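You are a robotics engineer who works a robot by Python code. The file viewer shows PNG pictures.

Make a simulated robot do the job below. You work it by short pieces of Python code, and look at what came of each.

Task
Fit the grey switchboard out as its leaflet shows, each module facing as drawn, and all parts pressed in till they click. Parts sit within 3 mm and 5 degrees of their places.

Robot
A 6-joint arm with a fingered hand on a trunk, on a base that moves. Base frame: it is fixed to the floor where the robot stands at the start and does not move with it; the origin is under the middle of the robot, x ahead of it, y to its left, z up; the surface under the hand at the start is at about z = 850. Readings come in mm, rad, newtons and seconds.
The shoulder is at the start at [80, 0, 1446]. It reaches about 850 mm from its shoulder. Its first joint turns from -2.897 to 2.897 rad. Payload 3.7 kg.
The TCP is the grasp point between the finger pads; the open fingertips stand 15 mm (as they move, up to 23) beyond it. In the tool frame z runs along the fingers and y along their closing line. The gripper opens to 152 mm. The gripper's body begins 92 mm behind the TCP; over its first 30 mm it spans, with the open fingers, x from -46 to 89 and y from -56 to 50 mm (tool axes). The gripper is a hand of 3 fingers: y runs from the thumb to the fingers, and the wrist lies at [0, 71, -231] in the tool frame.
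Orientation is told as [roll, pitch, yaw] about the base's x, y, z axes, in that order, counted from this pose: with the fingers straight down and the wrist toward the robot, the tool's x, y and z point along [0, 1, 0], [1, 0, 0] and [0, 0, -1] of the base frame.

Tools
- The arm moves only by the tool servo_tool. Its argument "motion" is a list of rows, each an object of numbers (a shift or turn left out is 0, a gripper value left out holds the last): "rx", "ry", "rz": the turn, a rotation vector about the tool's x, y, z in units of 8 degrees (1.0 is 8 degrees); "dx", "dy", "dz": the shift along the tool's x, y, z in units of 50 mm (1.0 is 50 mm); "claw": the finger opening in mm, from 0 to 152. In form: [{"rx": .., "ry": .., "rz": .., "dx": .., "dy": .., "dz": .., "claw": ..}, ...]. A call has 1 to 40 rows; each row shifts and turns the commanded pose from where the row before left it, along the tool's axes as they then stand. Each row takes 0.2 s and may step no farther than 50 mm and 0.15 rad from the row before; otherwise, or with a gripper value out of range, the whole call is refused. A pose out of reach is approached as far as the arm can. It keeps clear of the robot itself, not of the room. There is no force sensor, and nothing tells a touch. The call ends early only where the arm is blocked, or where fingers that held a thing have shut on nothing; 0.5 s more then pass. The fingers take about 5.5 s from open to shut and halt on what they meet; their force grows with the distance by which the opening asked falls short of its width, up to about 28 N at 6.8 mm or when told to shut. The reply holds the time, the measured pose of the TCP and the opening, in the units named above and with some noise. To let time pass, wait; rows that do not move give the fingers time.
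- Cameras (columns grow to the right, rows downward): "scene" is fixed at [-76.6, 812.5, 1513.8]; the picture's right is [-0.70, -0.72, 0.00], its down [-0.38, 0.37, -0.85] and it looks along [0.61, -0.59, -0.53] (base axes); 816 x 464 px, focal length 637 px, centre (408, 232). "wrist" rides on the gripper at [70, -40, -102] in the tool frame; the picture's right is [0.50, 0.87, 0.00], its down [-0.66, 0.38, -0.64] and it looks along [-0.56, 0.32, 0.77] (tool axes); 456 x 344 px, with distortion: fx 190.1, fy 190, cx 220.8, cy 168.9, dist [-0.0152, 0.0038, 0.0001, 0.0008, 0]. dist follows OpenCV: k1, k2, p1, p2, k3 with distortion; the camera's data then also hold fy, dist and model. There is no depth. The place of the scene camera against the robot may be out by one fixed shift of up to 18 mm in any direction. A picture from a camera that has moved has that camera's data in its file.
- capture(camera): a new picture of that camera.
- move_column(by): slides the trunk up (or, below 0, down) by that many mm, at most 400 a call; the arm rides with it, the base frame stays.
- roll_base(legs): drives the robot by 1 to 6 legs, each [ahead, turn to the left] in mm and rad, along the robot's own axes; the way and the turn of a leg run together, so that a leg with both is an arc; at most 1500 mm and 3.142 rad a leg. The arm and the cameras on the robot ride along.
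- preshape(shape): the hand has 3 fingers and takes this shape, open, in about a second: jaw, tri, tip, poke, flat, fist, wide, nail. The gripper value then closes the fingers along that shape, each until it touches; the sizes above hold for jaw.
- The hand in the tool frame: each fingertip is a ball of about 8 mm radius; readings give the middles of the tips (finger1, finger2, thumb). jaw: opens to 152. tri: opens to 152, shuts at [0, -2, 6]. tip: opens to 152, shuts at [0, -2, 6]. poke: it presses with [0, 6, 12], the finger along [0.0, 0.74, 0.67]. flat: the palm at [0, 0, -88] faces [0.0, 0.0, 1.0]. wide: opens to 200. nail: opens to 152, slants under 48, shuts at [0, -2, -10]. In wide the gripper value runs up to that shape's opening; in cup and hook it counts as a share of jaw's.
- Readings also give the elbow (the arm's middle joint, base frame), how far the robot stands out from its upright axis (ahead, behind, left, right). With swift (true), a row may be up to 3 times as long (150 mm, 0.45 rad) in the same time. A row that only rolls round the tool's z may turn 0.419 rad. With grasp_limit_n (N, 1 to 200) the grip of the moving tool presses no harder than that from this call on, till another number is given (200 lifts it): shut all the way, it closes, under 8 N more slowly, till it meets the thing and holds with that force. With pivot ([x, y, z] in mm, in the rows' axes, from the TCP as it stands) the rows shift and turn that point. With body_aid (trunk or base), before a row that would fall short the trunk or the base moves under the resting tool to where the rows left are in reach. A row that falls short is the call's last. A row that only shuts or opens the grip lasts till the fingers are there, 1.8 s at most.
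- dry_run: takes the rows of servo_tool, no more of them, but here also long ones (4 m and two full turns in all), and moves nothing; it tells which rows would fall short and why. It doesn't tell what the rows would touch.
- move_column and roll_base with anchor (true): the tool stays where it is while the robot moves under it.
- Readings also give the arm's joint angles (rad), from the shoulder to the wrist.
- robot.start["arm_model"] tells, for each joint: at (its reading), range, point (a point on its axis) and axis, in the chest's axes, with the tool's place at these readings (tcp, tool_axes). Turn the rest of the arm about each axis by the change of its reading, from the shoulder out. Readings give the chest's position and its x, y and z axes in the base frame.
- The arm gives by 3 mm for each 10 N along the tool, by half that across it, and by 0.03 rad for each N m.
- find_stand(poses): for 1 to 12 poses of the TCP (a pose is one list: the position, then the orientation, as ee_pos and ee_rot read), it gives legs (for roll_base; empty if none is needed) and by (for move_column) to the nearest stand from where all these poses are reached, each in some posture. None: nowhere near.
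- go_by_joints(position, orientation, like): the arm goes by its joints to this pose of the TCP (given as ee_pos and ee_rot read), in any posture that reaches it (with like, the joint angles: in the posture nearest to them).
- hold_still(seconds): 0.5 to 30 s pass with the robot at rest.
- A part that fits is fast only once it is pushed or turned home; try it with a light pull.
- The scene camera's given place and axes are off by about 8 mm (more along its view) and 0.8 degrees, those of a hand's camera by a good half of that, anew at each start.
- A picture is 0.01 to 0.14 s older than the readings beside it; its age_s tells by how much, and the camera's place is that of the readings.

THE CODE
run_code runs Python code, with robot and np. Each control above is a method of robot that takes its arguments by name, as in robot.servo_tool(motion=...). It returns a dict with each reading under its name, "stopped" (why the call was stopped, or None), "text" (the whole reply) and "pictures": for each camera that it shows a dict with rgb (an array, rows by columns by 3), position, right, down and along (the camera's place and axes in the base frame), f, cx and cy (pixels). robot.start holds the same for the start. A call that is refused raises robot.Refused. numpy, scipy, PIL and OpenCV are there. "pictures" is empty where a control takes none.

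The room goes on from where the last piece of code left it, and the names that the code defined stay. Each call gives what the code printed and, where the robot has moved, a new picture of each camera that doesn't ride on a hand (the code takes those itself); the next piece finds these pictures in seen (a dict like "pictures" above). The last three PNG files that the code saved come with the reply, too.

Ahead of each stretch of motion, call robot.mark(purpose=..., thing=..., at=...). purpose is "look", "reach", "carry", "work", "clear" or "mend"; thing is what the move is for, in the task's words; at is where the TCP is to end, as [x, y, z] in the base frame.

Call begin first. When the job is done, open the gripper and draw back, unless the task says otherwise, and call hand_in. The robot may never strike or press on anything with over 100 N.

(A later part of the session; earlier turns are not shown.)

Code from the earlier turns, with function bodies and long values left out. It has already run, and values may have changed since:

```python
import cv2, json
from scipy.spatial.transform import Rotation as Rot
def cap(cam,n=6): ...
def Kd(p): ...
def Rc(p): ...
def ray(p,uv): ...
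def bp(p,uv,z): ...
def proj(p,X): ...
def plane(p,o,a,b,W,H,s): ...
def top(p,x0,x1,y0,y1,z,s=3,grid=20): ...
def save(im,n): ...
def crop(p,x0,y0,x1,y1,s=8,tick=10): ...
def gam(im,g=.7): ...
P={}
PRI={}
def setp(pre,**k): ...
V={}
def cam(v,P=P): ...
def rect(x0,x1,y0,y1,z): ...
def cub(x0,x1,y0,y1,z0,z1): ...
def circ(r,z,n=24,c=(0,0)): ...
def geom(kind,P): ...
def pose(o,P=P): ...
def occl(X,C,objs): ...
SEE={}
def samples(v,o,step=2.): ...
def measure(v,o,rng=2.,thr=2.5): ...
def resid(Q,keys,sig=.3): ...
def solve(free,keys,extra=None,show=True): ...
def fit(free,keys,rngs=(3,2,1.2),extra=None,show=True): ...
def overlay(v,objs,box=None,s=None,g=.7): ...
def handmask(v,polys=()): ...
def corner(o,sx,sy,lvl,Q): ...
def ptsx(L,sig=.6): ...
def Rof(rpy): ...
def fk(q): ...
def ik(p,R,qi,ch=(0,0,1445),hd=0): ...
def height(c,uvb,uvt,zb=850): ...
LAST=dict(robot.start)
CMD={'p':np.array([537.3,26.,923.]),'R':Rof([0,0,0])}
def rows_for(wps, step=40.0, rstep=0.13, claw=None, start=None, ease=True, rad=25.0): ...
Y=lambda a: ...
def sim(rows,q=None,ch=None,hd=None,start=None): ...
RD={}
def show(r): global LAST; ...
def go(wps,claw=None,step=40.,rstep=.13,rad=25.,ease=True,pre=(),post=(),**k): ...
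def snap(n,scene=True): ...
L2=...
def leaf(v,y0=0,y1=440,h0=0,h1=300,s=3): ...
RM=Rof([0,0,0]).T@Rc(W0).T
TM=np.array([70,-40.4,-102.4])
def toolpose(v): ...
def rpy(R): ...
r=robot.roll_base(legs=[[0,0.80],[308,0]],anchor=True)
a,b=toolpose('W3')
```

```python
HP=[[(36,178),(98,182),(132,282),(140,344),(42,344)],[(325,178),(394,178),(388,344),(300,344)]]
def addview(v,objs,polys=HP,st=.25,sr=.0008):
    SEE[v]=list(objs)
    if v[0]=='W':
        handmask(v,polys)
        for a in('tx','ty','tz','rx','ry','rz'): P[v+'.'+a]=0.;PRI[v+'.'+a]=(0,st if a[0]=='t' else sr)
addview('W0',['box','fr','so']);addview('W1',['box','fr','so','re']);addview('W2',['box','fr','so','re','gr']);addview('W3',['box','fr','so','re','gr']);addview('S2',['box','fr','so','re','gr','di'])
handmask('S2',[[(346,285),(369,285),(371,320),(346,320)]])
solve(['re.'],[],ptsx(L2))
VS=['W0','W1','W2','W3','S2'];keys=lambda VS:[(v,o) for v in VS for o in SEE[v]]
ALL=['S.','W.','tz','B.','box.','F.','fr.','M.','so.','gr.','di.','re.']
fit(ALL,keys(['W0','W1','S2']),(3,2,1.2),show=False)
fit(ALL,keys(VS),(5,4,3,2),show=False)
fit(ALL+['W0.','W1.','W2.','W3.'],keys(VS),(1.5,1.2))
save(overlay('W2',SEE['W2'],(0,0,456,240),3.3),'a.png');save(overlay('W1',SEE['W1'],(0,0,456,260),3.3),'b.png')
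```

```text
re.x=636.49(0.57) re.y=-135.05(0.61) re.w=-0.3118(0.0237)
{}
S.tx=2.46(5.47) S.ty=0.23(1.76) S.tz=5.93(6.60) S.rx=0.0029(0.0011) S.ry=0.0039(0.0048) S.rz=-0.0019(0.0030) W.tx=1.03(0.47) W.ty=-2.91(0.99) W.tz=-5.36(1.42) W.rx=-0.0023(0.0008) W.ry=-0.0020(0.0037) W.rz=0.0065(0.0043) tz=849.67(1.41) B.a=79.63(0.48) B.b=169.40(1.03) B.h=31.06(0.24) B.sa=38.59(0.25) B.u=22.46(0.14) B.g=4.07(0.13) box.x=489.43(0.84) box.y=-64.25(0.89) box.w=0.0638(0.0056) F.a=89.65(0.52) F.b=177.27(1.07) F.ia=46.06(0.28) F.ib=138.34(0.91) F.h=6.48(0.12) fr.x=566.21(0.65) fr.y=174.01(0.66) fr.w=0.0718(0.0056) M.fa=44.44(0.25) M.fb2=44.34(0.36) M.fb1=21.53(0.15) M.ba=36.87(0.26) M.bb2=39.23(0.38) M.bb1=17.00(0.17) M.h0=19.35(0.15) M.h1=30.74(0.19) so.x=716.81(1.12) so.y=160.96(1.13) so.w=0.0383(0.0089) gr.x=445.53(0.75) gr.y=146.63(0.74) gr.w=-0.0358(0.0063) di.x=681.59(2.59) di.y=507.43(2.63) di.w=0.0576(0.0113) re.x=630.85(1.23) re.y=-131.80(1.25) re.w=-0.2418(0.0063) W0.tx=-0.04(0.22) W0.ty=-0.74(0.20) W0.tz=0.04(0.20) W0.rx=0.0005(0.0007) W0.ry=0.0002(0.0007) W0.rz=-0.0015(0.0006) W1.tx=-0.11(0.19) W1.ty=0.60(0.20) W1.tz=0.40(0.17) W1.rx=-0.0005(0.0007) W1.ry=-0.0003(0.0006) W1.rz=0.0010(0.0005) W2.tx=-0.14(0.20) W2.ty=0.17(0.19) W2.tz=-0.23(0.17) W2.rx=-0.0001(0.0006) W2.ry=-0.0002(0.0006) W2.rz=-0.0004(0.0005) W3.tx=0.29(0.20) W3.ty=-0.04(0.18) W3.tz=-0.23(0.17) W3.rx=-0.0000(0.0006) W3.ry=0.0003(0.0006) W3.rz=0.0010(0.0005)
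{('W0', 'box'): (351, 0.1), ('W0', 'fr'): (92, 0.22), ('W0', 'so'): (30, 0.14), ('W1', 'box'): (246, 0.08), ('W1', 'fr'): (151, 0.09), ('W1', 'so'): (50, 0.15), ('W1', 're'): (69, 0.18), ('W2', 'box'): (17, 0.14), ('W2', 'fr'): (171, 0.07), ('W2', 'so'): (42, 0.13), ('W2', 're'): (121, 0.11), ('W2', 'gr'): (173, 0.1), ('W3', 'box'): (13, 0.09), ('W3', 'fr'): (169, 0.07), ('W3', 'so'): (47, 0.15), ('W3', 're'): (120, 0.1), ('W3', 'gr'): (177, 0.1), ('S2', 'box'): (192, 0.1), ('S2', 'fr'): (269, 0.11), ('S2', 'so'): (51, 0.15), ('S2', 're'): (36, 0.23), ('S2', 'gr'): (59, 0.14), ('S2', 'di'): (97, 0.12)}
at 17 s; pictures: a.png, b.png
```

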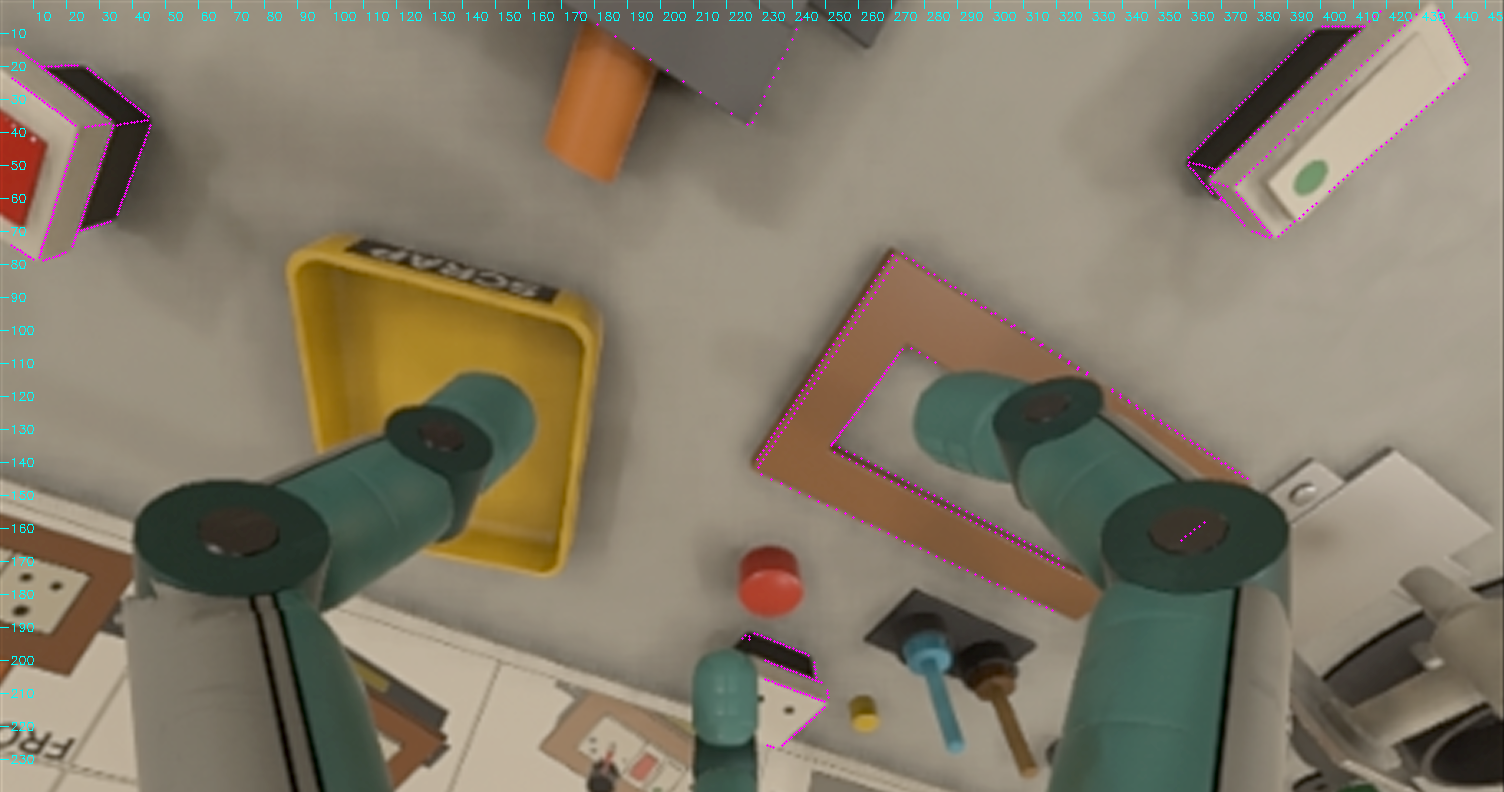

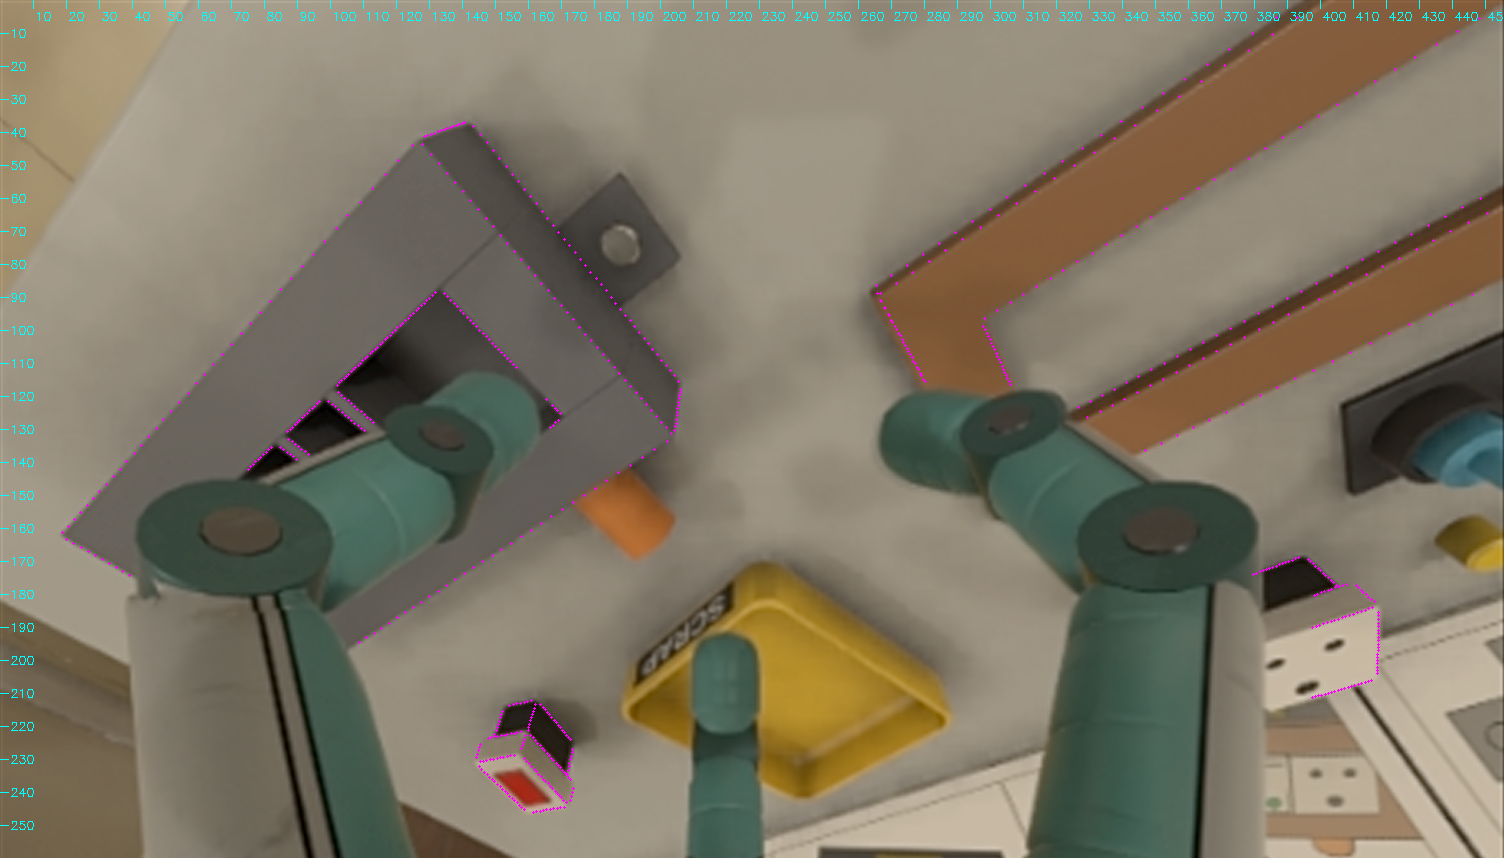

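```python
setp('F',b=180,ib=136.4);P['fr.y']=173.3
fit(ALL,keys(VS),(2,2,1.5),show=False)
fit(ALL+['W0.','W1.','W2.','W3.'],keys(VS),(1.5,1.2))
def sph(c,X,r=8,n=60):
    d=X-c['position'];D=np.linalg.norm(d);d/=D;a=np.cross(d,[0,0,1.]);a/=np.linalg.norm(a);b=np.cross(d,a);t=np.linspace(0,2*np.pi,n,endpoint=False)[:,None]
    return proj(c,X-d*r*r/D+r*np.sqrt(1-(r/D)**2)*(a*np.cos(t)+b*np.sin(t)))
def tiptiles(n,kind='W',half=24,s=9):
    tp,tR=toolpose('W%s'%n);c=cam(kind+str(n));out=[]
    for f in RD[n][0]['fingertips']:
        X=tp+tR@np.array(f);u=sph(c,X);m=u.mean(0).astype(int);im=gam(crop(c,m[0]-half,m[1]-half,m[0]+half,m[1]+half,s,0)).copy()
        for w in u: cv2.circle(im,tuple(int(round(z)) for z in (w-m+half)*s),1,(255,0,255),-1)
        out.append(im)
    return np.hstack(out)
save(np.vstack([tiptiles(0),tiptiles(1),tiptiles(2)]),'a.png');save(np.vstack([tiptiles(n,'S',15,14) for n in(0,1,2)]),'b.png')
```

```text
S.tx=1.59(5.43) S.ty=1.00(1.72) S.tz=9.41(6.45) S.rx=0.0037(0.0011) S.ry=0.0047(0.0048) S.rz=-0.0011(0.0030) W.tx=1.28(0.46) W.ty=-2.70(0.99) W.tz=-4.68(1.40) W.rx=-0.0021(0.0008) W.ry=-0.0024(0.0037) W.rz=0.0073(0.0043) tz=849.76(1.40) B.a=79.39(0.46) B.b=168.80(1.00) B.h=30.96(0.24) B.sa=38.47(0.24) B.u=22.38(0.14) B.g=4.04(0.13) box.x=489.86(0.83) box.y=-63.92(0.86) box.w=0.0631(0.0056) F.a=89.39(0.51) F.b=178.89(1.04) F.ia=45.94(0.27) F.ib=135.64(0.83) F.h=6.52(0.11) fr.x=566.63(0.64) fr.y=172.87(0.65) fr.w=0.0710(0.0056) M.fa=44.36(0.25) M.fb2=44.14(0.36) M.fb1=21.47(0.14) M.ba=36.77(0.26) M.bb2=39.10(0.38) M.bb1=16.86(0.16) M.h0=19.39(0.15) M.h1=30.76(0.19) so.x=716.76(1.11) so.y=160.48(1.12) so.w=0.0392(0.0087) gr.x=446.12(0.73) gr.y=146.91(0.73) gr.w=-0.0372(0.0063) di.x=681.91(2.58) di.y=506.12(2.58) di.w=0.0569(0.0114) re.x=630.73(1.23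) re.y=-130.99(1.21) re.w=-0.2419(0.0062) W0.tx=0.01(0.22) W0.ty=-0.82(0.20) W0.tz=0.09(0.20) W0.rx=0.0005(0.0007) W0.ry=0.0002(0.0007) W0.rz=-0.0014(0.0006) W1.tx=-0.19(0.19) W1.ty=0.63(0.19) W1.tz=0.41(0.17) W1.rx=-0.0004(0.0007) W1.ry=-0.0000(0.0006) W1.rz=0.0008(0.0005) W2.tx=-0.16(0.20) W2.ty=0.21(0.18) W2.tz=-0.26(0.17) W2.rx=-0.0000(0.0006) W2.ry=-0.0003(0.0006) W2.rz=-0.0003(0.0005) W3.tx=0.35(0.20) W3.ty=-0.02(0.18) W3.tz=-0.26(0.17) W3.rx=-0.0001(0.0006) W3.ry=0.0001(0.0006) W3.rz=0.0010(0.0005)
{('W0', 'box'): (350, 0.1), ('W0', 'fr'): (105, 0.1), ('W0', 'so'): (30, 0.1), ('W1', 'box'): (248, 0.1), ('W1', 'fr'): (161, 0.1), ('W1', 'so'): (51, 0.1), ('W1', 're'): (67, 0.2), ('W2', 'box'): (22, 0.1), ('W2', 'fr'): (209, 0.1), ('W2', 'so'): (42, 0.1), ('W2', 're'): (121, 0.1), ('W2', 'gr'): (174, 0.1), ('W3', 'box'): (22, 0.18), ('W3', 'fr'): (209, 0.1), ('W3', 'so'): (45, 0.1), ('W3', 're'): (119, 0.1), ('W3', 'gr'): (179, 0.1), ('S2', 'box'): (192, 0.1), ('S2', 'fr'): (268, 0.1), ('S2', 'so'): (51, 0.19), ('S2', 're'): (41, 0.19), ('S2', 'gr'): (61, 0.19), ('S2', 'di'): (97, 0.15)}
at 17 s; pictures: a.png, b.png
```

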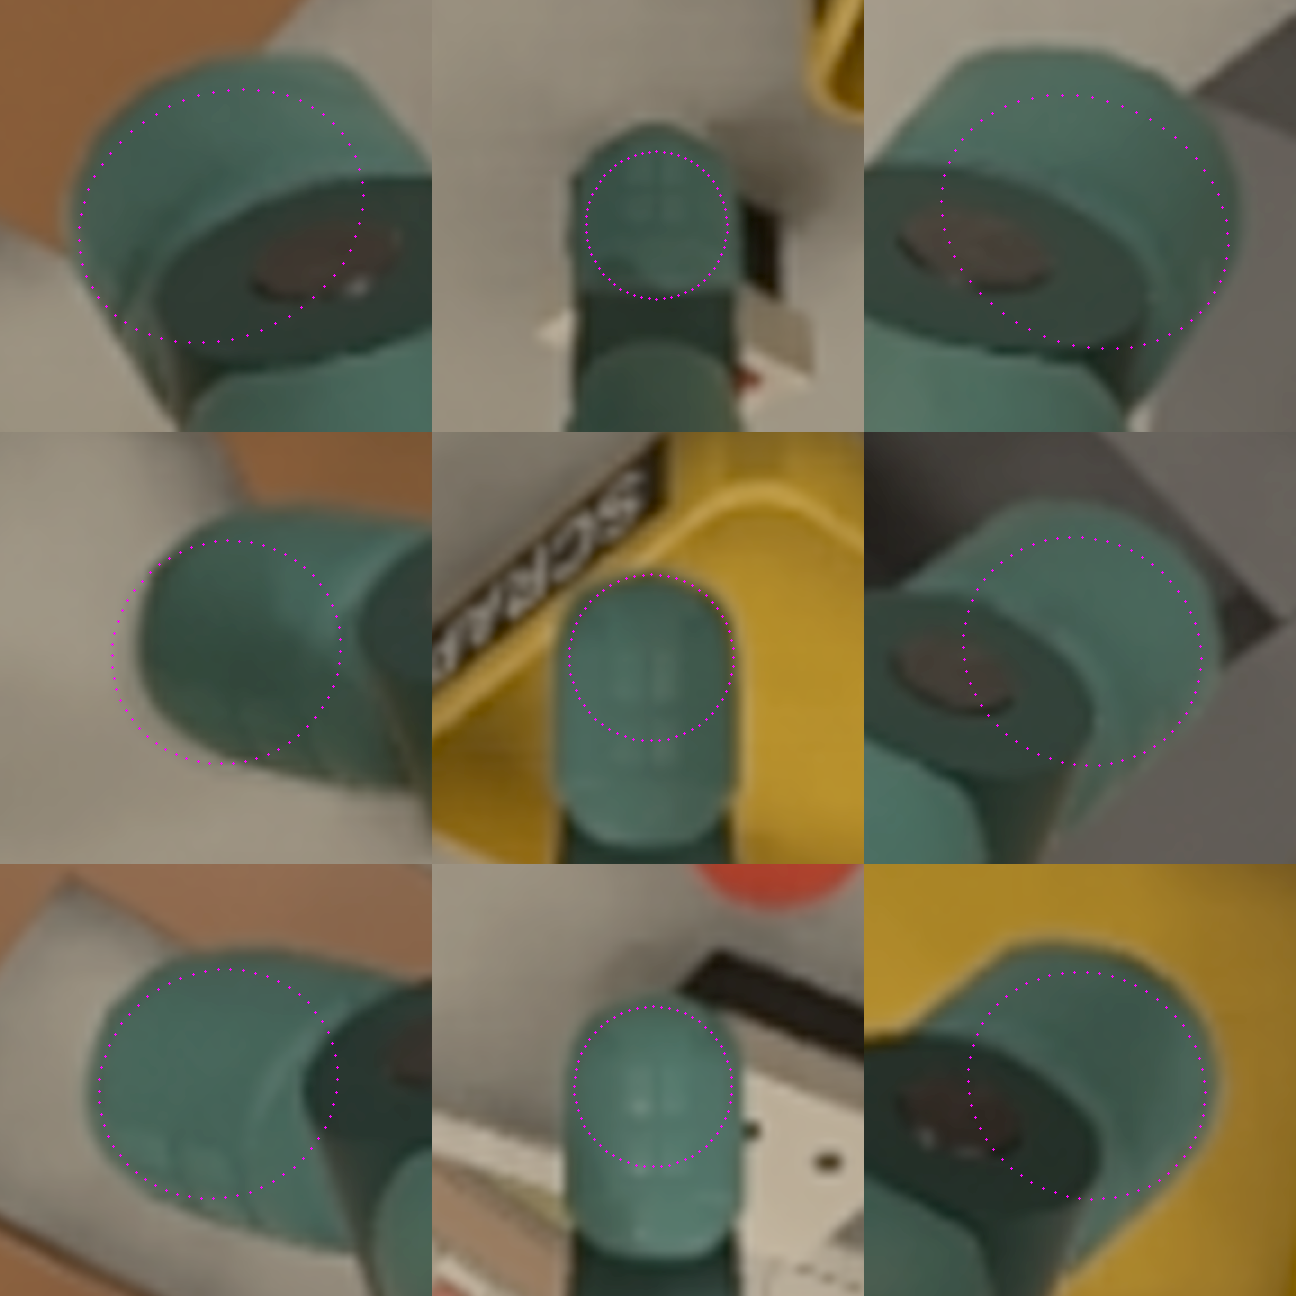

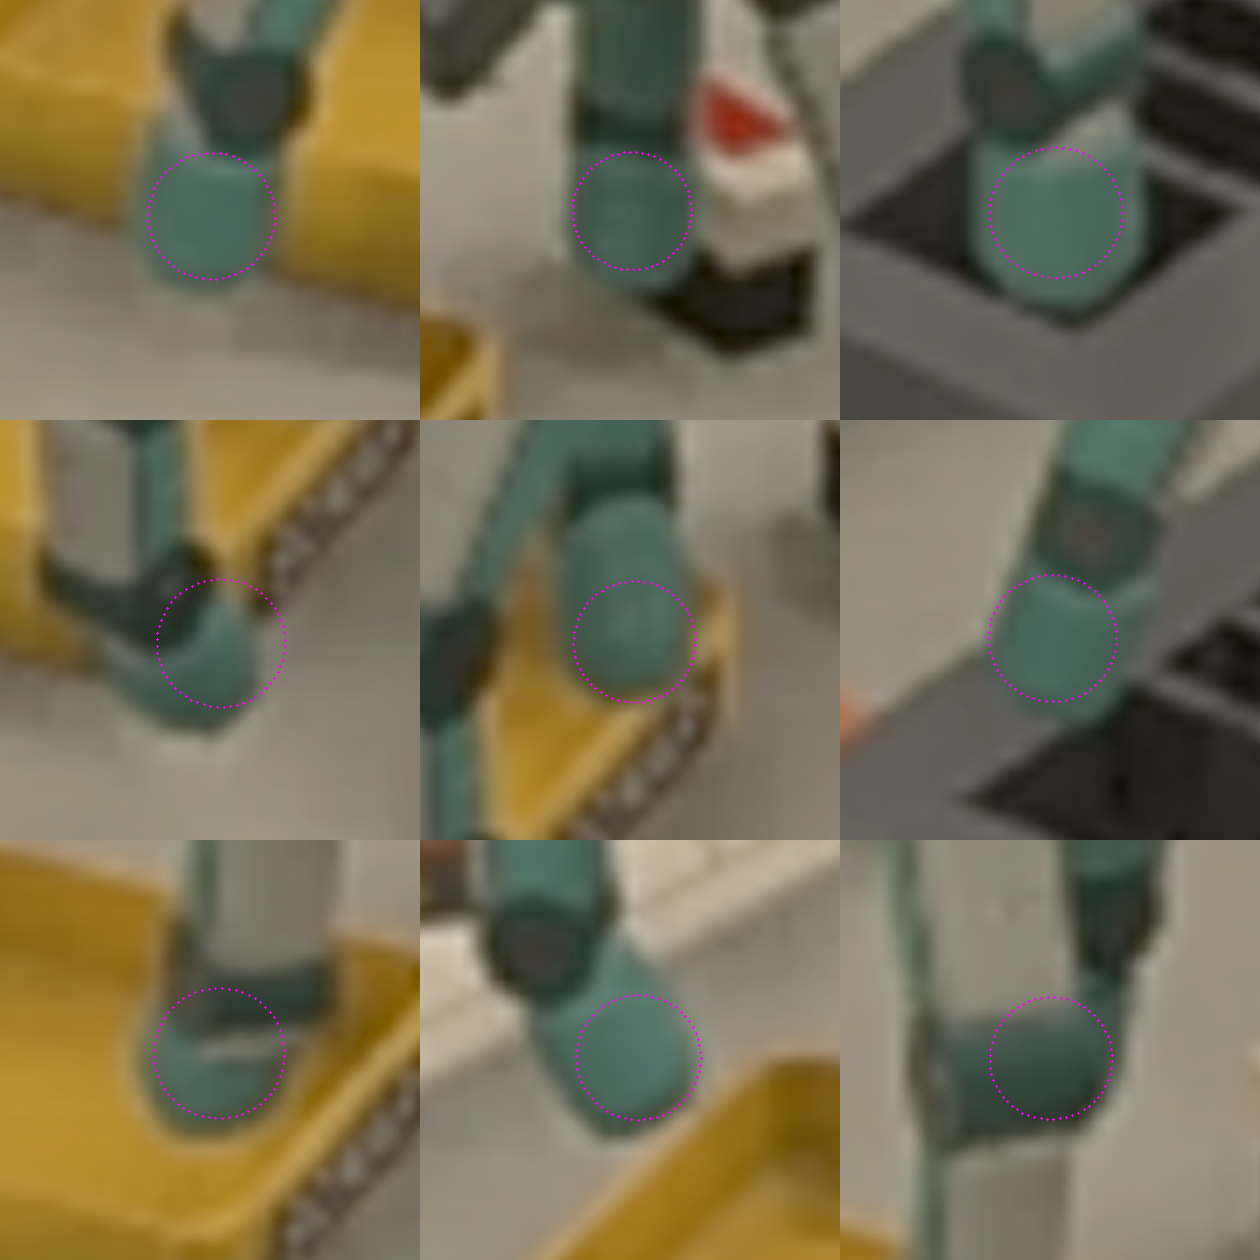

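```python
def tri(obs):
    A_=np.zeros((3,3));b_=np.zeros(3)
    for v,uv in obs:
        c=cam(v);d=ray(c,uv);M=np.eye(3)-np.outer(d,d);A_+=M;b_+=M@c['position']
    return np.linalg.solve(A_,b_)
print('blue top',tri([('S2',(359,236.5)),('W2',(289.5,225.5))]),'brown',tri([('S2',(341.5,246.5)),('W2',(311.5,233))]))
for n,us in((0,[(72,161),(84,111)]),(2,[(72,161),(133.5,132)])):
    tp,tR=toolpose('W%d'%n);c=cam('W%d'%n)
    for u in us:
        o=tR.T@(c['position']-tp);d=tR.T@ray(c,u);print(n,(o+d*(10-o[0])/d[0]).round(1))
c=cam('W2');print('board foot',bp(c,(150,191),850),bp(c,(280,236),850))
def griptarget(o,off,z):
    w=P[o+'.w'];R=Y(np.pi/2+w);return np.array([P[o+'.x'],P[o+'.y'],z])-off*R[:,1],R
g,R=griptarget('so',9,882.5);print(g)
for s in(1,-1): print(g+R@np.array([s*.866*72,36,-30]))
CMD['p']=np.array([585,55,960.])
print(sim(rows_for([(g+[0,0,70],R),(g,R)])[0]))
```

```text
blue top [652.00250977 209.17510155 917.32764453] brown [649.25720359 250.64707629 916.79114053]
0 [ 10.  -69.4 -47.2]
0 [ 10.  -81.4 -15.1]
2 [ 10.  -69.  -48.7]
2 [ 10.  -57.3 -16.5]
board foot [766.13061442  34.38889319 850.        ] [753.67062408 311.77139634 850.        ]
[717.11332926 151.48773343 882.5       ]
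[653.39985981 185.01929639 912.5       ]
[778.0082735  189.90098206 912.5       ]
([(0, 1.78, -1.61), (0, 1.69, -1.64), (0, 1.58, -1.65), (0, 1.46, -1.65), (0, 1.29, -1.61), (0, 1.14, -1.49), (0, 1.05, -1.43)], array([ 0.93334223,  0.48118895,  0.        ,  1.0507434 , -0.69430586,
       -1.43382067, -1.67462339]))
at 17 s; pictures: none, as the robot has not moved
```

```python
b1=tri([('S2',(288.5,236)),('W2',(262,256))]);b2=tri([('S2',(351.5,200.5)),('W2',(182,237))]);b3=tri([('S2',(364.5,174)),('W2',(139,252))]);print(b1,b2,b3)
robot.mark(purpose='reach',thing='socket module',at=g.round(1).tolist())
go([(g+[-12,-10,72],R),(g+[0,0,30],R)],claw=70,step=35); snap(4)
addview('W4',['so','fr']);VS.append('W4')
fit(['W4.'],keys(['W4']),(3,2),show=False)
def allfit(rn=(1.5,1.2)):
    fit(ALL+[v+'.' for v in VS],keys(VS),rn,extra=lambda Q:np.array([(Q['B.u']-22.5)/.03]))
allfit()
save(overlay('W4',SEE['W4'],(0,0,456,344),3),'w.png');print(toolpose('W4')[0],rpy(toolpose('W4')[1]))
```

```text
[776.16290065 272.70972562 892.04438136] [790.32116624 110.70313528 896.23936752] [812.79023059  55.54101272 927.15161063]
{'stopped': None, 'time_s': 19.4, 'ee_pos': [717.1, 151.2, 911.4], 'ee_rot': [0.001, -0.006, 1.603], 'width': 69.2, 'fingertips': [[36.8, 21.1, 5.6], [-37.0, 21.3, 6.3], [0.4, -43.6, 6.3]], 'joint angles': [0.939, 0.48, 0.0, 1.162, -0.682, -1.522, -1.745], 'robot x, y, heading': [216.0, 227.1, 0.805], 'chest position': [213.9, 222.6, 1444.5]}
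cmd [717.1 151.5 912.5]
cam [ 651.   108.6 1014.4] [-0.5265  0.8502  0.0045] [ 0.5461  0.3422 -0.7647]
S.tx=-1.85(2.53) S.ty=0.15(1.67) S.tz=6.12(2.11) S.rx=0.0032(0.0010) S.ry=0.0075(0.0023) S.rz=0.0007(0.0013) W.tx=1.36(0.27) W.ty=-2.80(0.94) W.tz=-5.14(1.10) W.rx=-0.0028(0.0008) W.ry=-0.0043(0.0016) W.rz=0.0100(0.0017) tz=849.67(1.39) B.a=79.64(0.16) B.b=169.41(0.29) B.h=31.01(0.16) B.sa=38.59(0.12) B.u=22.49(0.03) B.g=4.11(0.12) box.x=489.31(0.44) box.y=-64.19(0.36) box.w=0.0597(0.0023) F.a=89.54(0.17) F.b=179.40(0.38) F.ia=46.17(0.12) F.ib=136.03(0.35) F.h=6.61(0.10) fr.x=567.07(0.26) fr.y=173.09(0.27) fr.w=0.0676(0.0023) M.fa=44.60(0.12) M.fb2=44.38(0.26) M.fb1=21.53(0.10) M.ba=37.04(0.16) M.bb2=39.27(0.33) M.bb1=16.87(0.14) M.h0=19.44(0.11) M.h1=30.84(0.10) so.x=717.94(0.38) so.y=160.22(0.43) so.w=0.0308(0.0043) gr.x=446.23(0.31) gr.y=147.43(0.33) gr.w=-0.0405(0.0036) di.x=684.02(0.99) di.y=506.96(0.81) di.w=0.0537(0.0101) re.x=630.36(0.61) re.y=-131.80(0.47) re.w=-0.2462(0.0036) W0.tx=-0.00(0.22) W0.ty=-0.76(0.19) W0.tz=0.06(0.19) W0.rx=0.0004(0.0007) W0.ry=0.0004(0.0006) W0.rz=-0.0012(0.0006) W1.tx=-0.16(0.18) W1.ty=0.65(0.18) W1.tz=0.33(0.16) W1.rx=-0.0004(0.0007) W1.ry=0.0000(0.0006) W1.rz=0.0008(0.0005) W2.tx=-0.18(0.19) W2.ty=0.29(0.17) W2.tz=-0.37(0.17) W2.rx=-0.0001(0.0006) W2.ry=-0.0004(0.0006) W2.rz=-0.0005(0.0005) W3.tx=0.31(0.19) W3.ty=0.06(0.17) W3.tz=-0.38(0.17) W3.rx=-0.0002(0.0006) W3.ry=0.0000(0.0006) W3.rz=0.0008(0.0005) W4.tx=0.04(0.24) W4.ty=-0.25(0.20) W4.tz=0.34(0.21) W4.rx=0.0003(0.0008) W4.ry=-0.0001(0.0008) W4.rz=0.0002(0.0007)
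{('W0', 'box'): (351, 0.1), ('W0', 'fr'): (106, 0.11), ('W0', 'so'): (30, 0.11), ('W1', 'box'): (248, 0.09), ('W1', 'fr'): (161, 0.1), ('W1', 'so'): (51, 0.11), ('W1', 're'): (68, 0.29), ('W2', 'box'): (22, 0.1), ('W2', 'fr'): (210, 0.1), ('W2', 'so'): (42, 0.11), ('W2', 're'): (121, 0.1), ('W2', 'gr'): (174, 0.1), ('W3', 'box'): (22, 0.18), ('W3', 'fr'): (208, 0.1), ('W3', 'so'): (45, 0.11), ('W3', 're'): (119, 0.1), ('W3', 'gr'): (182, 0.1), ('S2', 'box'): (192, 0.1), ('S2', 'fr'): (268, 0.1), ('S2', 'so'): (52, 0.12), ('S2', 're'): (41, 0.19), ('S2', 'gr'): (63, 0.12), ('S2', 'di'): (97, 0.11), ('W4', 'so'): (108, 0.1), ('W4', 'fr'): (85, 0.2)}
[719.62740728 151.69603352 912.17020559] [ 5.22367718e-04 -5.08499717e-03  1.60219459e+00]
at 19 s; pictures: scene, w.png
```

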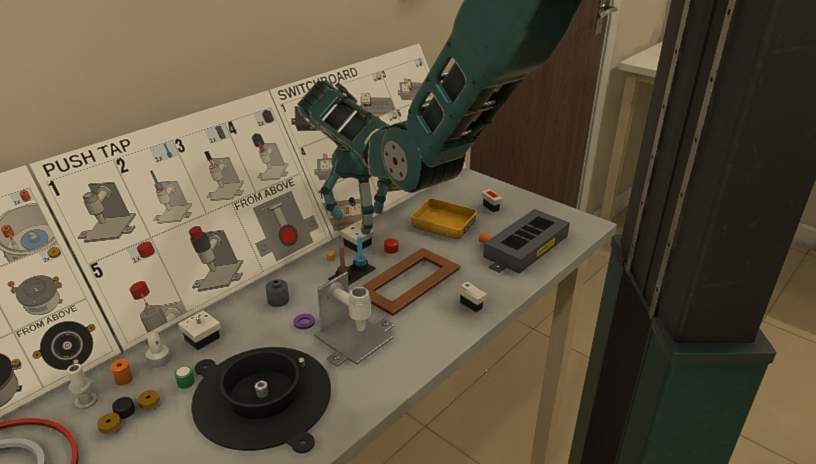

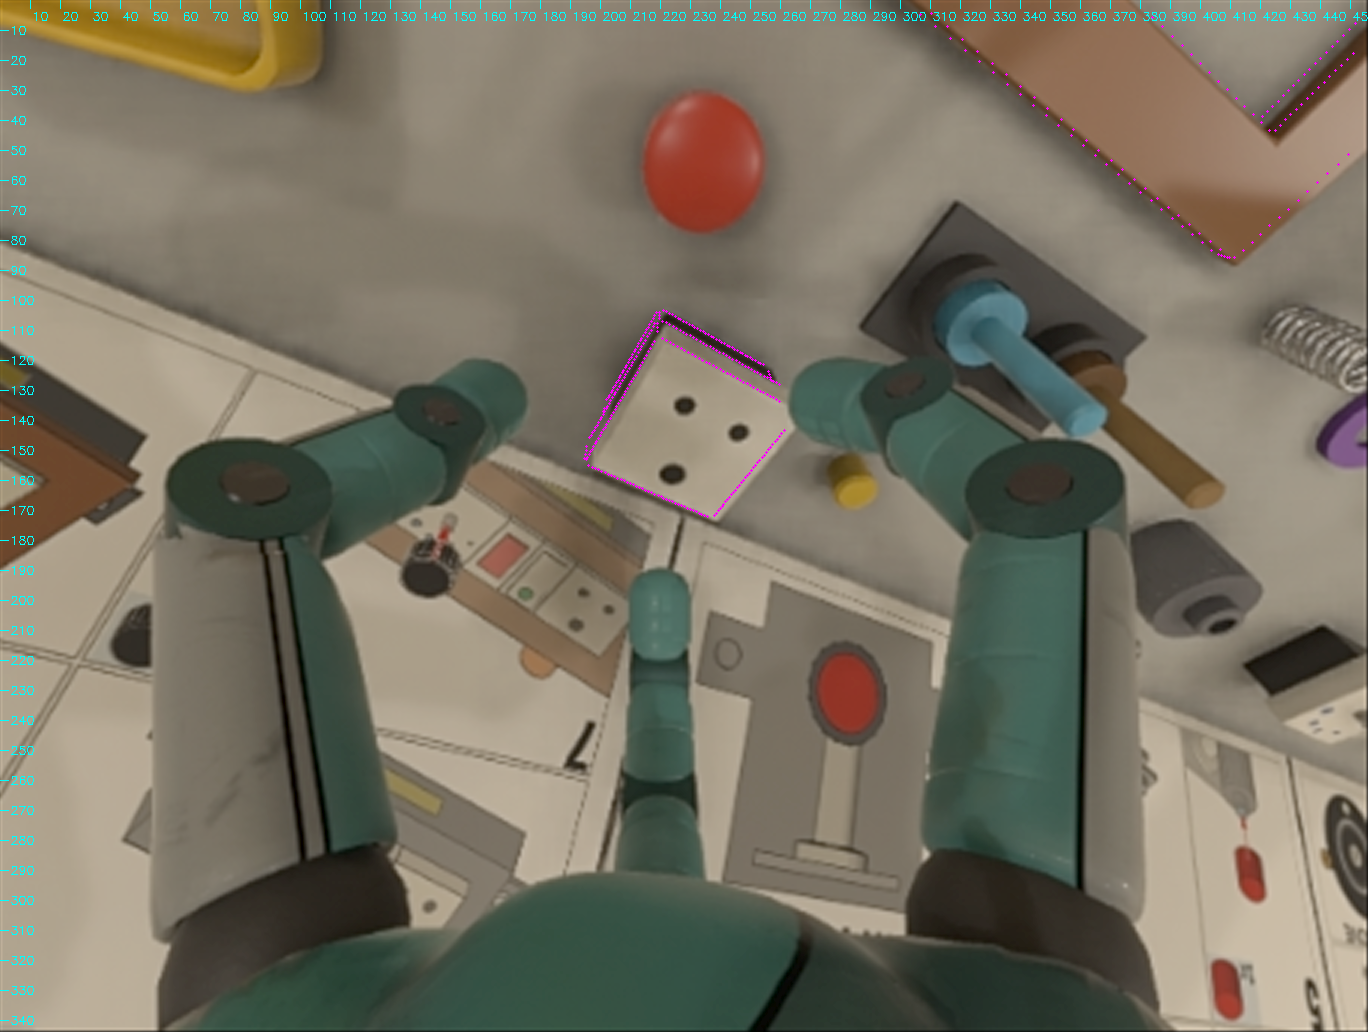

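```python
def fkpose(r):
    p,R=fk(np.array(r['joint angles']));C=np.array(r['chest axes']).T;return C@p+r['chest position'],C@R
RAW={}
for n in range(5):
    r=RD[n][0];a,b=fkpose(r);c,d=toolpose('W%d'%n)
    print(n,'fk-ee',(a-r['ee_pos']).round(1),(rpy(b)-r['ee_rot']).round(4),'cam-ee',(c-r['ee_pos']).round(1),(rpy(d)-r['ee_rot']).round(4),'cmd-ee',(RD[n][1]-r['ee_pos']).round(1),(rpy(RD[n][2])-r['ee_rot']).round(4))
def repose(n):
    v='W%s'%n;r=RD[n][0]
    if v not in RAW: RAW[v]=toolpose(v)
    a,b=fkpose(r);c,d=RAW[v]
    p=.7*np.array(r['ee_pos'])+.22*a+.08*c;R=Rot.from_matrix([Rof(r['ee_rot']),b,d]).mean([.3,.5,.2]).as_matrix()
    V[v]['position']=p+R@TM;V[v]['right'],V[v]['down'],V[v]['along']=(R@RM).T
for n in range(5): repose(n);addview('W%d'%n,SEE['W%d'%n],st=.35,sr=.001)
setp('M',fb2=44.5,bb2=39.5)
fit(['W4.'],keys(['W4']),(4,3,2),show=False);allfit((2.5,1.5,1.2))
save(overlay('W4',SEE['W4'],(150,0,456,200),4.5),'w.png');print(toolpose('W4')[0],rpy(toolpose('W4')[1]))
```

```text
0 fk-ee [ 0.5  0.1 -0.5] [ 0.0004  0.0035 -0.0007] cam-ee [0.6 0.4 1.2] [ 0.     0.002 -0.001] cmd-ee [0.3 0.2 0.7] [ 0.     0.002 -0.001]
1 fk-ee [ 1.   0.  -1.6] [-0.0011  0.0005  0.0011] cam-ee [-0.4  1.3 -0.9] [-0.0025  0.      0.0017] cmd-ee [12.3 17.5 41.1] [ 0.002  -0.003   1.1238]
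2 fk-ee [ 1.3  1.  -0.2] [-0.0011  0.0016  0.002 ] cam-ee [0.2 1.9 0.3] [-0.001  -0.0001  0.0022] cmd-ee [0.1 1.8 0.9] [-0.001   0.001   0.0058]
3 fk-ee [ 0.9 -0.8 -1. ] [ 0.0017 -0.0012  0.0018] cam-ee [ 1.  -0.4  0. ] [-0.0005 -0.0016  0.0029] cmd-ee [-0.4  1.7  0.6] [0.001  0.004  0.0058]
4 fk-ee [ 2.3 -0.6 -0.8] [ 0.0007 -0.0001 -0.0001] cam-ee [2.5 0.5 0.8] [-0.0005  0.0009 -0.0008] cmd-ee [0.  0.3 1.1] [-0.001  0.006  0.007]
S.tx=11.65(2.81) S.ty=0.86(1.68) S.tz=6.50(2.31) S.rx=0.0034(0.0010) S.ry=-0.0037(0.0025) S.rz=-0.0072(0.0015) W.tx=0.35(0.33) W.ty=-2.40(0.95) W.tz=-5.10(1.11) W.rx=-0.0035(0.0008) W.ry=0.0050(0.0018) W.rz=-0.0016(0.0021) tz=849.79(1.39) B.a=79.61(0.17) B.b=169.48(0.30) B.h=30.93(0.16) B.sa=38.56(0.13) B.u=22.49(0.03) B.g=4.11(0.12) box.x=491.04(0.55) box.y=-65.82(0.42) box.w=0.0744(0.0027) F.a=89.45(0.19) F.b=179.34(0.40) F.ia=46.04(0.13) F.ib=136.00(0.36) F.h=6.59(0.09) fr.x=565.28(0.33) fr.y=172.55(0.33) fr.w=0.0816(0.0028) M.fa=44.51(0.12) M.fb2=43.96(0.17) M.fb1=21.49(0.10) M.ba=36.91(0.16) M.bb2=39.27(0.23) M.bb1=16.87(0.14) M.h0=19.42(0.11) M.h1=30.82(0.10) so.x=715.99(0.46) so.y=161.85(0.53) so.w=0.0461(0.0044) gr.x=444.89(0.37) gr.y=145.17(0.41) gr.w=-0.0260(0.0039) di.x=677.20(1.17) di.y=507.80(0.92) di.w=0.0651(0.0104) re.x=632.81(0.74) re.y=-131.28(0.55) re.w=-0.2318(0.0038) W0.tx=0.15(0.30) W0.ty=-0.01(0.26) W0.tz=-0.28(0.25) W0.rx=-0.0007(0.0008) W0.ry=0.0005(0.0007) W0.rz=-0.0007(0.0007) W1.tx=-0.22(0.24) W1.ty=-0.20(0.24) W1.tz=0.48(0.21) W1.rx=0.0006(0.0008) W1.ry=-0.0001(0.0007) W1.rz=0.0002(0.0006) W2.tx=0.61(0.26) W2.ty=0.50(0.22) W2.tz=-0.30(0.22) W2.rx=0.0003(0.0007) W2.ry=0.0005(0.0007) W2.rz=0.0002(0.0006) W3.tx=-0.37(0.26) W3.ty=-0.04(0.22) W3.tz=-0.34(0.22) W3.rx=-0.0004(0.0007) W3.ry=-0.0003(0.0007) W3.rz=0.0001(0.0006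) W4.tx=-0.17(0.33) W4.ty=-0.27(0.26) W4.tz=0.39(0.27) W4.rx=0.0001(0.0009) W4.ry=-0.0005(0.0009) W4.rz=0.0002(0.0008)
{('W0', 'box'): (350, 0.1), ('W0', 'fr'): (107, 0.1), ('W0', 'so'): (35, 0.12), ('W1', 'box'): (248, 0.09), ('W1', 'fr'): (161, 0.09), ('W1', 'so'): (51, 0.11), ('W1', 're'): (68, 0.19), ('W2', 'box'): (22, 0.11), ('W2', 'fr'): (210, 0.09), ('W2', 'so'): (41, 0.1), ('W2', 're'): (121, 0.1), ('W2', 'gr'): (174, 0.1), ('W3', 'box'): (22, 0.13), ('W3', 'fr'): (208, 0.09), ('W3', 'so'): (44, 0.11), ('W3', 're'): (120, 0.1), ('W3', 'gr'): (181, 0.1), ('S2', 'box'): (192, 0.1), ('S2', 'fr'): (268, 0.1), ('S2', 'so'): (51, 0.18), ('S2', 're'): (41, 0.19), ('S2', 'gr'): (63, 0.19), ('S2', 'di'): (96, 0.12), ('W4', 'so'): (148, 0.09), ('W4', 'fr'): (82, 0.13)}
[717.80088447 151.10931828 911.29124486] [ 1.23552429e-03 -5.87489961e-03  1.60278407e+00]
at 19 s; pictures: w.png
```

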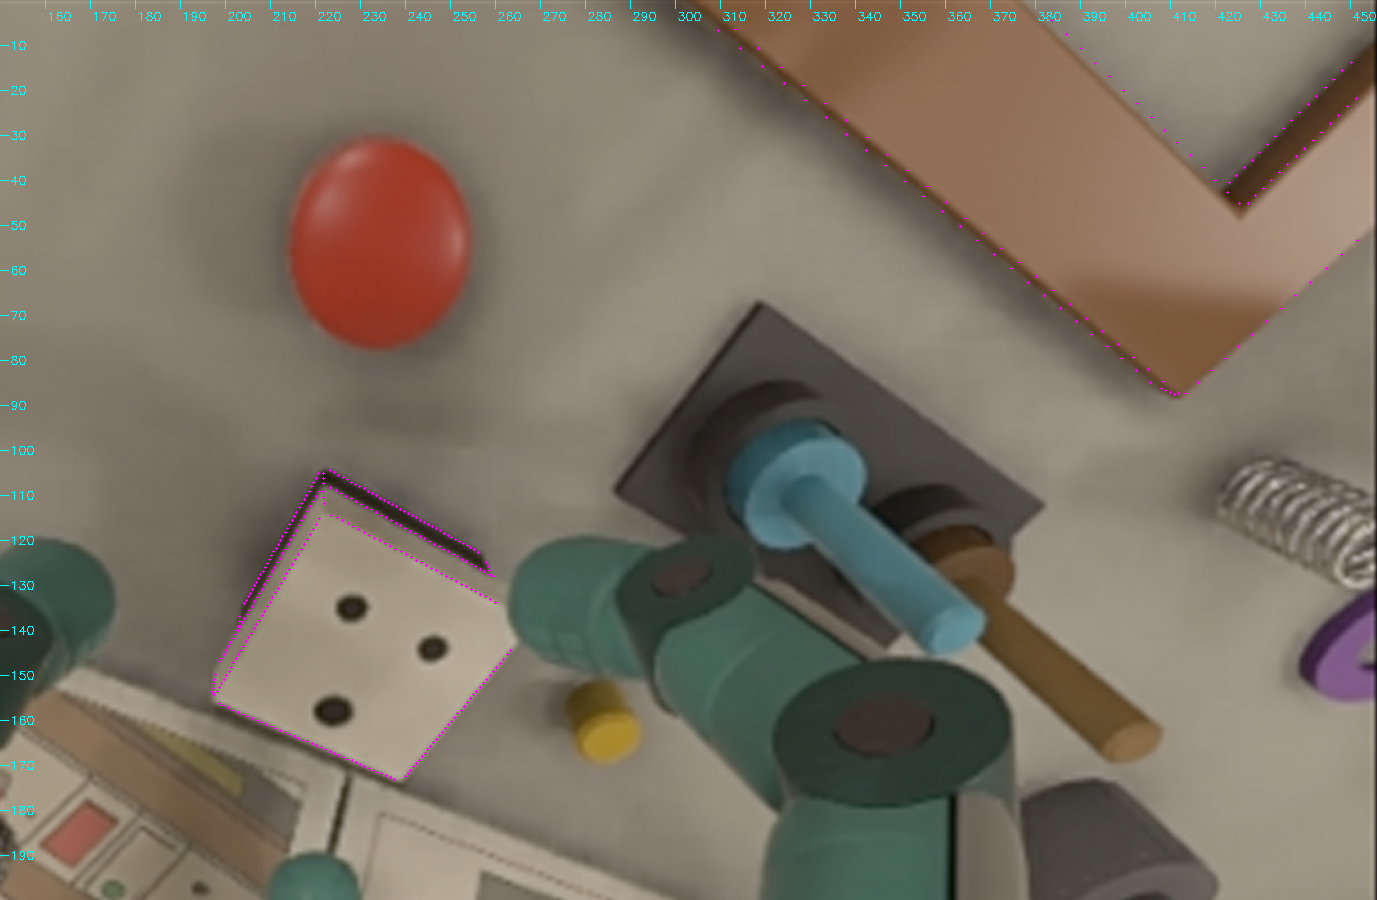

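```python
def disc(v,u0,r=16):
    im=V[v]['rgb'].astype(float);x0,y0=int(u0[0])-r,int(u0[1])-10;w=im[y0:y0+21,x0:x0+2*r+1];d=(w[...,0]-w[...,1])/(w[...,0]+w[...,1]);lo,hi=np.percentile(d,25),np.percentile(d,85);m=np.clip((d-lo)/(hi-lo)*2-.5,0,1)
    yy,xx=np.mgrid[:21,:2*r+1];return np.array([x0+(m*xx).sum()/m.sum(),y0+(m*yy).sum()/m.sum()])
DS=[(disc(v,a),disc(v,b)) for v,a,b in(('W0',(72,161),(368,161)),('W2',(72,161),(360,161)),('W4',(85,161),(346,161)))];print(DS)
F2=[]
for v,rows_ in(('W4',(200,210,240,280)),('W2',(245,280))):
    im=V[v]['rgb'].astype(float)[...,0]
    for y in rows_:
        gr_=np.diff(im[y-2:y+3,200:241].mean(0));x=np.arange(200.5,240.5);i=gr_[:13].argmin();j=27+gr_[27:].argmax()
        e=lambda k:(x[k-1:k+2]*gr_[k-1:k+2]).sum()/gr_[k-1:k+2].sum();F2.append(((e(i)+e(j))/2,y))
print(np.round(F2,2))
def handx(Q):
    q=dict(Q)
    for a in('tx','ty','tz','rx','ry','rz'): q['W0.'+a]=0
    c=cam('W0',q);tp,tR=toolpose('W0');o=tR.T@(c['position']-tp);out=[]
    n1=np.array([.5,-.866,0]);r1=np.array([.866,.5,0]);n2=np.array([.5,.866,0])
    for i,(a,b) in enumerate(DS):
        d=tR.T@ray(c,a);A_=o+d*(10-o[0])/d[0];d=tR.T@ray(c,b);B_=o+d*(10-o@n1)/(d@n1);out.append((A_[2]-B_[2])/.15)
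        if i==0: out.append((-A_[1]-B_@r1)/.6)
    for u,D in((F2[0],158),(F2[1],157),(F2[3],152)): out.append((o+tR.T@ray(c,u)*D)@n2/.25)
    return np.array(out+[(Q['B.u']-22.5)/.03])
def repose(n):
    v='W%s'%n;r=RD[n][0]
    if v not in RAW: RAW[v]=toolpose(v)
    a,b=fkpose(r);c,d=RAW[v]
    p=.33*np.array(r['ee_pos'])+.37*(a+[0,0,.6])+.3*c;R=Rot.from_matrix([Rof(r['ee_rot']),b,d]).mean([.3,.4,.3]).as_matrix()
    V[v]['position']=p+R@TM;V[v]['right'],V[v]['down'],V[v]['along']=(R@RM).T
for n in range(5): repose(n);addview('W%d'%n,SEE['W%d'%n],st=.5,sr=.001)
def allfit(rn=(1.5,1.2),VS_=None):
    VS_=VS_ or VS
    fit(ALL+[v+'.' for v in VS_],keys(VS_),rn,extra=handx)
allfit();print(toolpose('W4')[0],rpy(toolpose('W4')[1]))
```

```text
[(array([ 71.5429627, 160.7272858]), array([368.08370261, 160.68365035])), (array([ 71.83936178, 160.96355548]), array([360.12562159, 160.66031046])), (array([ 84.49875912, 160.81096597]), array([346.41852519, 160.9683171 ]))]
code22:11: RuntimeWarning: invalid value encountered in scalar divide
  e=lambda k:(x[k-1:k+2]*gr_[k-1:k+2]).sum()/gr_[k-1:k+2].sum();F2.append(((e(i)+e(j))/2,y))
[[219.89 200.  ]
 [219.92 210.  ]
 [219.72 240.  ]
 [   nan 280.  ]
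 [219.46 245.  ]
 [219.68 280.  ]]
Traceback (most recent call last):
  File "code22", line 33, in <module>
    allfit();print(toolpose('W4')[0],rpy(toolpose('W4')[1]))
    ~~~~~~^^
  File "code22", line 32, in allfit
    fit(ALL+[v+'.' for v in VS_],keys(VS_),rn,extra=handx)
    ~~~^^^^^^^^^^^^^^^^^^^^^^^^^^^^^^^^^^^^^^^^^^^^^^^^^^^
  File "code5", line 108, in fit
    solve(free,keys,extra,show=show and i==len(rngs)-1)
    ~~~~~^^^^^^^^^^^^^^^^^^^^^^^^^^^^^^^^^^^^^^^^^^^^^^
  File "code5", line 100, in solve
    s=least_squares(f,np.zeros(len(free)),diff_step=None,x_scale=1.,max_nfev=30)
ValueError: Residuals are not finite in the initial point.
at 19 s; pictures: none, as the robot has not moved
```

```python
F2[3]=F2[5]
allfit();print(handx(P).round(1));print(toolpose('W4')[0],rpy(toolpose('W4')[1]))
def intool(v,o):
    # pose of o in the tool frame, as view v sees it
    q=dict(P)
    for a in('tx','ty','tz','rx','ry','rz'): q[v+'.'+a]=0
    c0=cam(v,q);c=cam(v);tp,tR=toolpose(v);R,t=pose(o)
    M=tR.T@Rc(c0).T@Rc(c); return M@R, tR.T@(c0['position']-tp)+M@(t-c['position'])
def truetool(v):
    R,t=intool(v,'box');Rb,tb=pose('box');Rt=Rb@R.T;return tb-Rt@t,Rt
R_,t_=intool('W4','so');print(t_,R_.round(3));a,b=truetool('W4');print(a,rpy(b))
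```

```text
S.tx=6.18(1.80) S.ty=0.49(1.70) S.tz=7.70(2.49) S.rx=0.0033(0.0011) S.ry=0.0008(0.0016) S.rz=-0.0037(0.0009) W.tx=0.84(0.15) W.ty=-2.82(0.97) W.tz=-4.84(1.13) W.rx=-0.0044(0.0008) W.ry=0.0013(0.0011) W.rz=0.0036(0.0007) tz=849.86(1.39) B.a=79.47(0.17) B.b=169.28(0.30) B.h=30.89(0.17) B.sa=38.52(0.13) B.u=22.48(0.03) B.g=4.15(0.13) box.x=490.55(0.44) box.y=-64.93(0.34) box.w=0.0683(0.0013) F.a=89.35(0.20) F.b=179.01(0.42) F.ia=46.06(0.13) F.ib=135.77(0.38) F.h=6.64(0.10) fr.x=566.17(0.39) fr.y=172.65(0.36) fr.w=0.0757(0.0013) M.fa=44.38(0.12) M.fb2=43.72(0.18) M.fb1=21.47(0.10) M.ba=36.77(0.17) M.bb2=39.04(0.24) M.bb1=16.92(0.14) M.h0=19.35(0.11) M.h1=30.77(0.11) so.x=717.03(0.53) so.y=161.29(0.39) so.w=0.0387(0.0038) gr.x=445.59(0.45) gr.y=146.13(0.34) gr.w=-0.0317(0.0031) di.x=680.12(0.74) di.y=507.01(0.98) di.w=0.0607(0.0103) re.x=631.76(0.50) re.y=-131.31(0.48) re.w=-0.2378(0.0030) W0.tx=0.03(0.36) W0.ty=-0.27(0.32) W0.tz=-0.45(0.30) W0.rx=-0.0004(0.0009) W0.ry=0.0011(0.0008) W0.rz=-0.0007(0.0007) W1.tx=-0.16(0.30) W1.ty=0.08(0.30) W1.tz=0.17(0.27) W1.rx=0.0005(0.0008) W1.ry=0.0001(0.0007) W1.rz=0.0002(0.0006) W2.tx=0.40(0.31) W2.ty=0.38(0.28) W2.tz=-0.55(0.27) W2.rx=0.0005(0.0008) W2.ry=0.0001(0.0007) W2.rz=-0.0005(0.0006) W3.tx=-0.06(0.31) W3.ty=0.17(0.28) W3.tz=-0.58(0.27) W3.rx=-0.0003(0.0008) W3.ry=-0.0001(0.0007) W3.rz=-0.0001(0.0006) W4.tx=-0.58(0.33) W4.ty=-0.56(0.34) W4.tz=1.20(0.34) W4.rx=-0.0002(0.0009) W4.ry=-0.0011(0.0009) W4.rz=0.0008(0.0009)
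{('W0', 'box'): (350, 0.1), ('W0', 'fr'): (107, 0.1), ('W0', 'so'): (32, 0.21), ('W1', 'box'): (247, 0.09), ('W1', 'fr'): (161, 0.09), ('W1', 'so'): (52, 0.2), ('W1', 're'): (67, 0.2), ('W2', 'box'): (22, 0.11), ('W2', 'fr'): (209, 0.09), ('W2', 'so'): (41, 0.11), ('W2', 're'): (121, 0.1), ('W2', 'gr'): (173, 0.1), ('W3', 'box'): (22, 0.15), ('W3', 'fr'): (208, 0.09), ('W3', 'so'): (44, 0.11), ('W3', 're'): (120, 0.1), ('W3', 'gr'): (177, 0.1), ('S2', 'box'): (192, 0.1), ('S2', 'fr'): (268, 0.1), ('S2', 'so'): (51, 0.2), ('S2', 're'): (41, 0.2), ('S2', 'gr'): (61, 0.19), ('S2', 'di'): (96, 0.19), ('W4', 'so'): (148, 0.09), ('W4', 'fr'): (58, 0.09)}
[ 6.1 -0.6 -3.1 -3.6  0.5  0.5 -0.6 -0.6]
[718.69693127 151.12956083 911.56652764] [ 1.12158055e-03 -5.77179535e-03  1.60271453e+00]
[ 1.98334967 10.31664923 60.50900301] [[-1.     0.008  0.001]
 [ 0.008  1.     0.006]
 [-0.001  0.006 -1.   ]]
[719.38748564 150.70571163 910.30550872] [ 7.63128345e-04 -5.59852058e-03  1.60140261e+00]
at 19 s; pictures: none, as the robot has not moved
```

```python
def rel(d,yaw=0.):
    return CMD['p']+CMD['R']@np.array(d,float), Rot.from_euler('z',yaw).as_matrix()@CMD['R']
t=rel([2.0,1.0,28],.008)
robot.mark(purpose='reach',thing='socket module',at=t[0].round(1).tolist())
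go([t],step=12,post=[{'claw':0},{}],grasp_limit_n=7); snap(5); print(LAST['text'])
save(gam(crop(V['S5'],320,190,400,270,12)),'a.png')
```

```text
{'stopped': None, 'time_s': 23.3, 'ee_pos': [716.9, 150.5, 883.8], 'ee_rot': [0.004, -0.006, 1.611], 'width': 35.4, 'fingertips': [[27.8, 16.7, 5.7], [-29.0, 17.1, 6.2], [-0.5, -15.6, 5.4]], 'joint angles': [0.941, 0.485, 0.0, 1.047, -0.689, -1.433, -1.684], 'robot x, y, heading': [216.0, 227.1, 0.805], 'chest position': [213.9, 222.2, 1445.9]}
cmd [715.1 152.4 884.5]
cam [649.7 108.  987. ] [-0.536   0.8442  0.0079] [ 0.5397  0.3498 -0.7658]
time_s: 23.3
ee_pos: [716.9, 150.5, 883.8]
ee_rot: [0.004, -0.006, 1.611]
width: 35.4
shape: jaw
fingertips: [[27.8, 16.7, 5.7], [-29.0, 17.1, 6.2], [-0.5, -15.6, 5.4]]
joint angles: [0.941, 0.485, 0.0, 1.047, -0.689, -1.433, -1.684]
elbow: [458.7, 255.3, 1158.6]
joints allow a turn about the tool's z of: [0.873, -1.047]
trunk travel left (down, up): [-806.0, 34.0]
robot x, y, heading: [216.0, 227.1, 0.805]
stands out: [407.0, 268.0, 304.0, 468.0]
chest position: [213.9, 222.2, 1445.9]
chest axes: [[0.6929, 0.721, 0.0], [-0.721, 0.6929, 0.0001], [0.0001, -0.0001, 1.0]]
at 23 s; pictures: scene, w.png, a.png
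```

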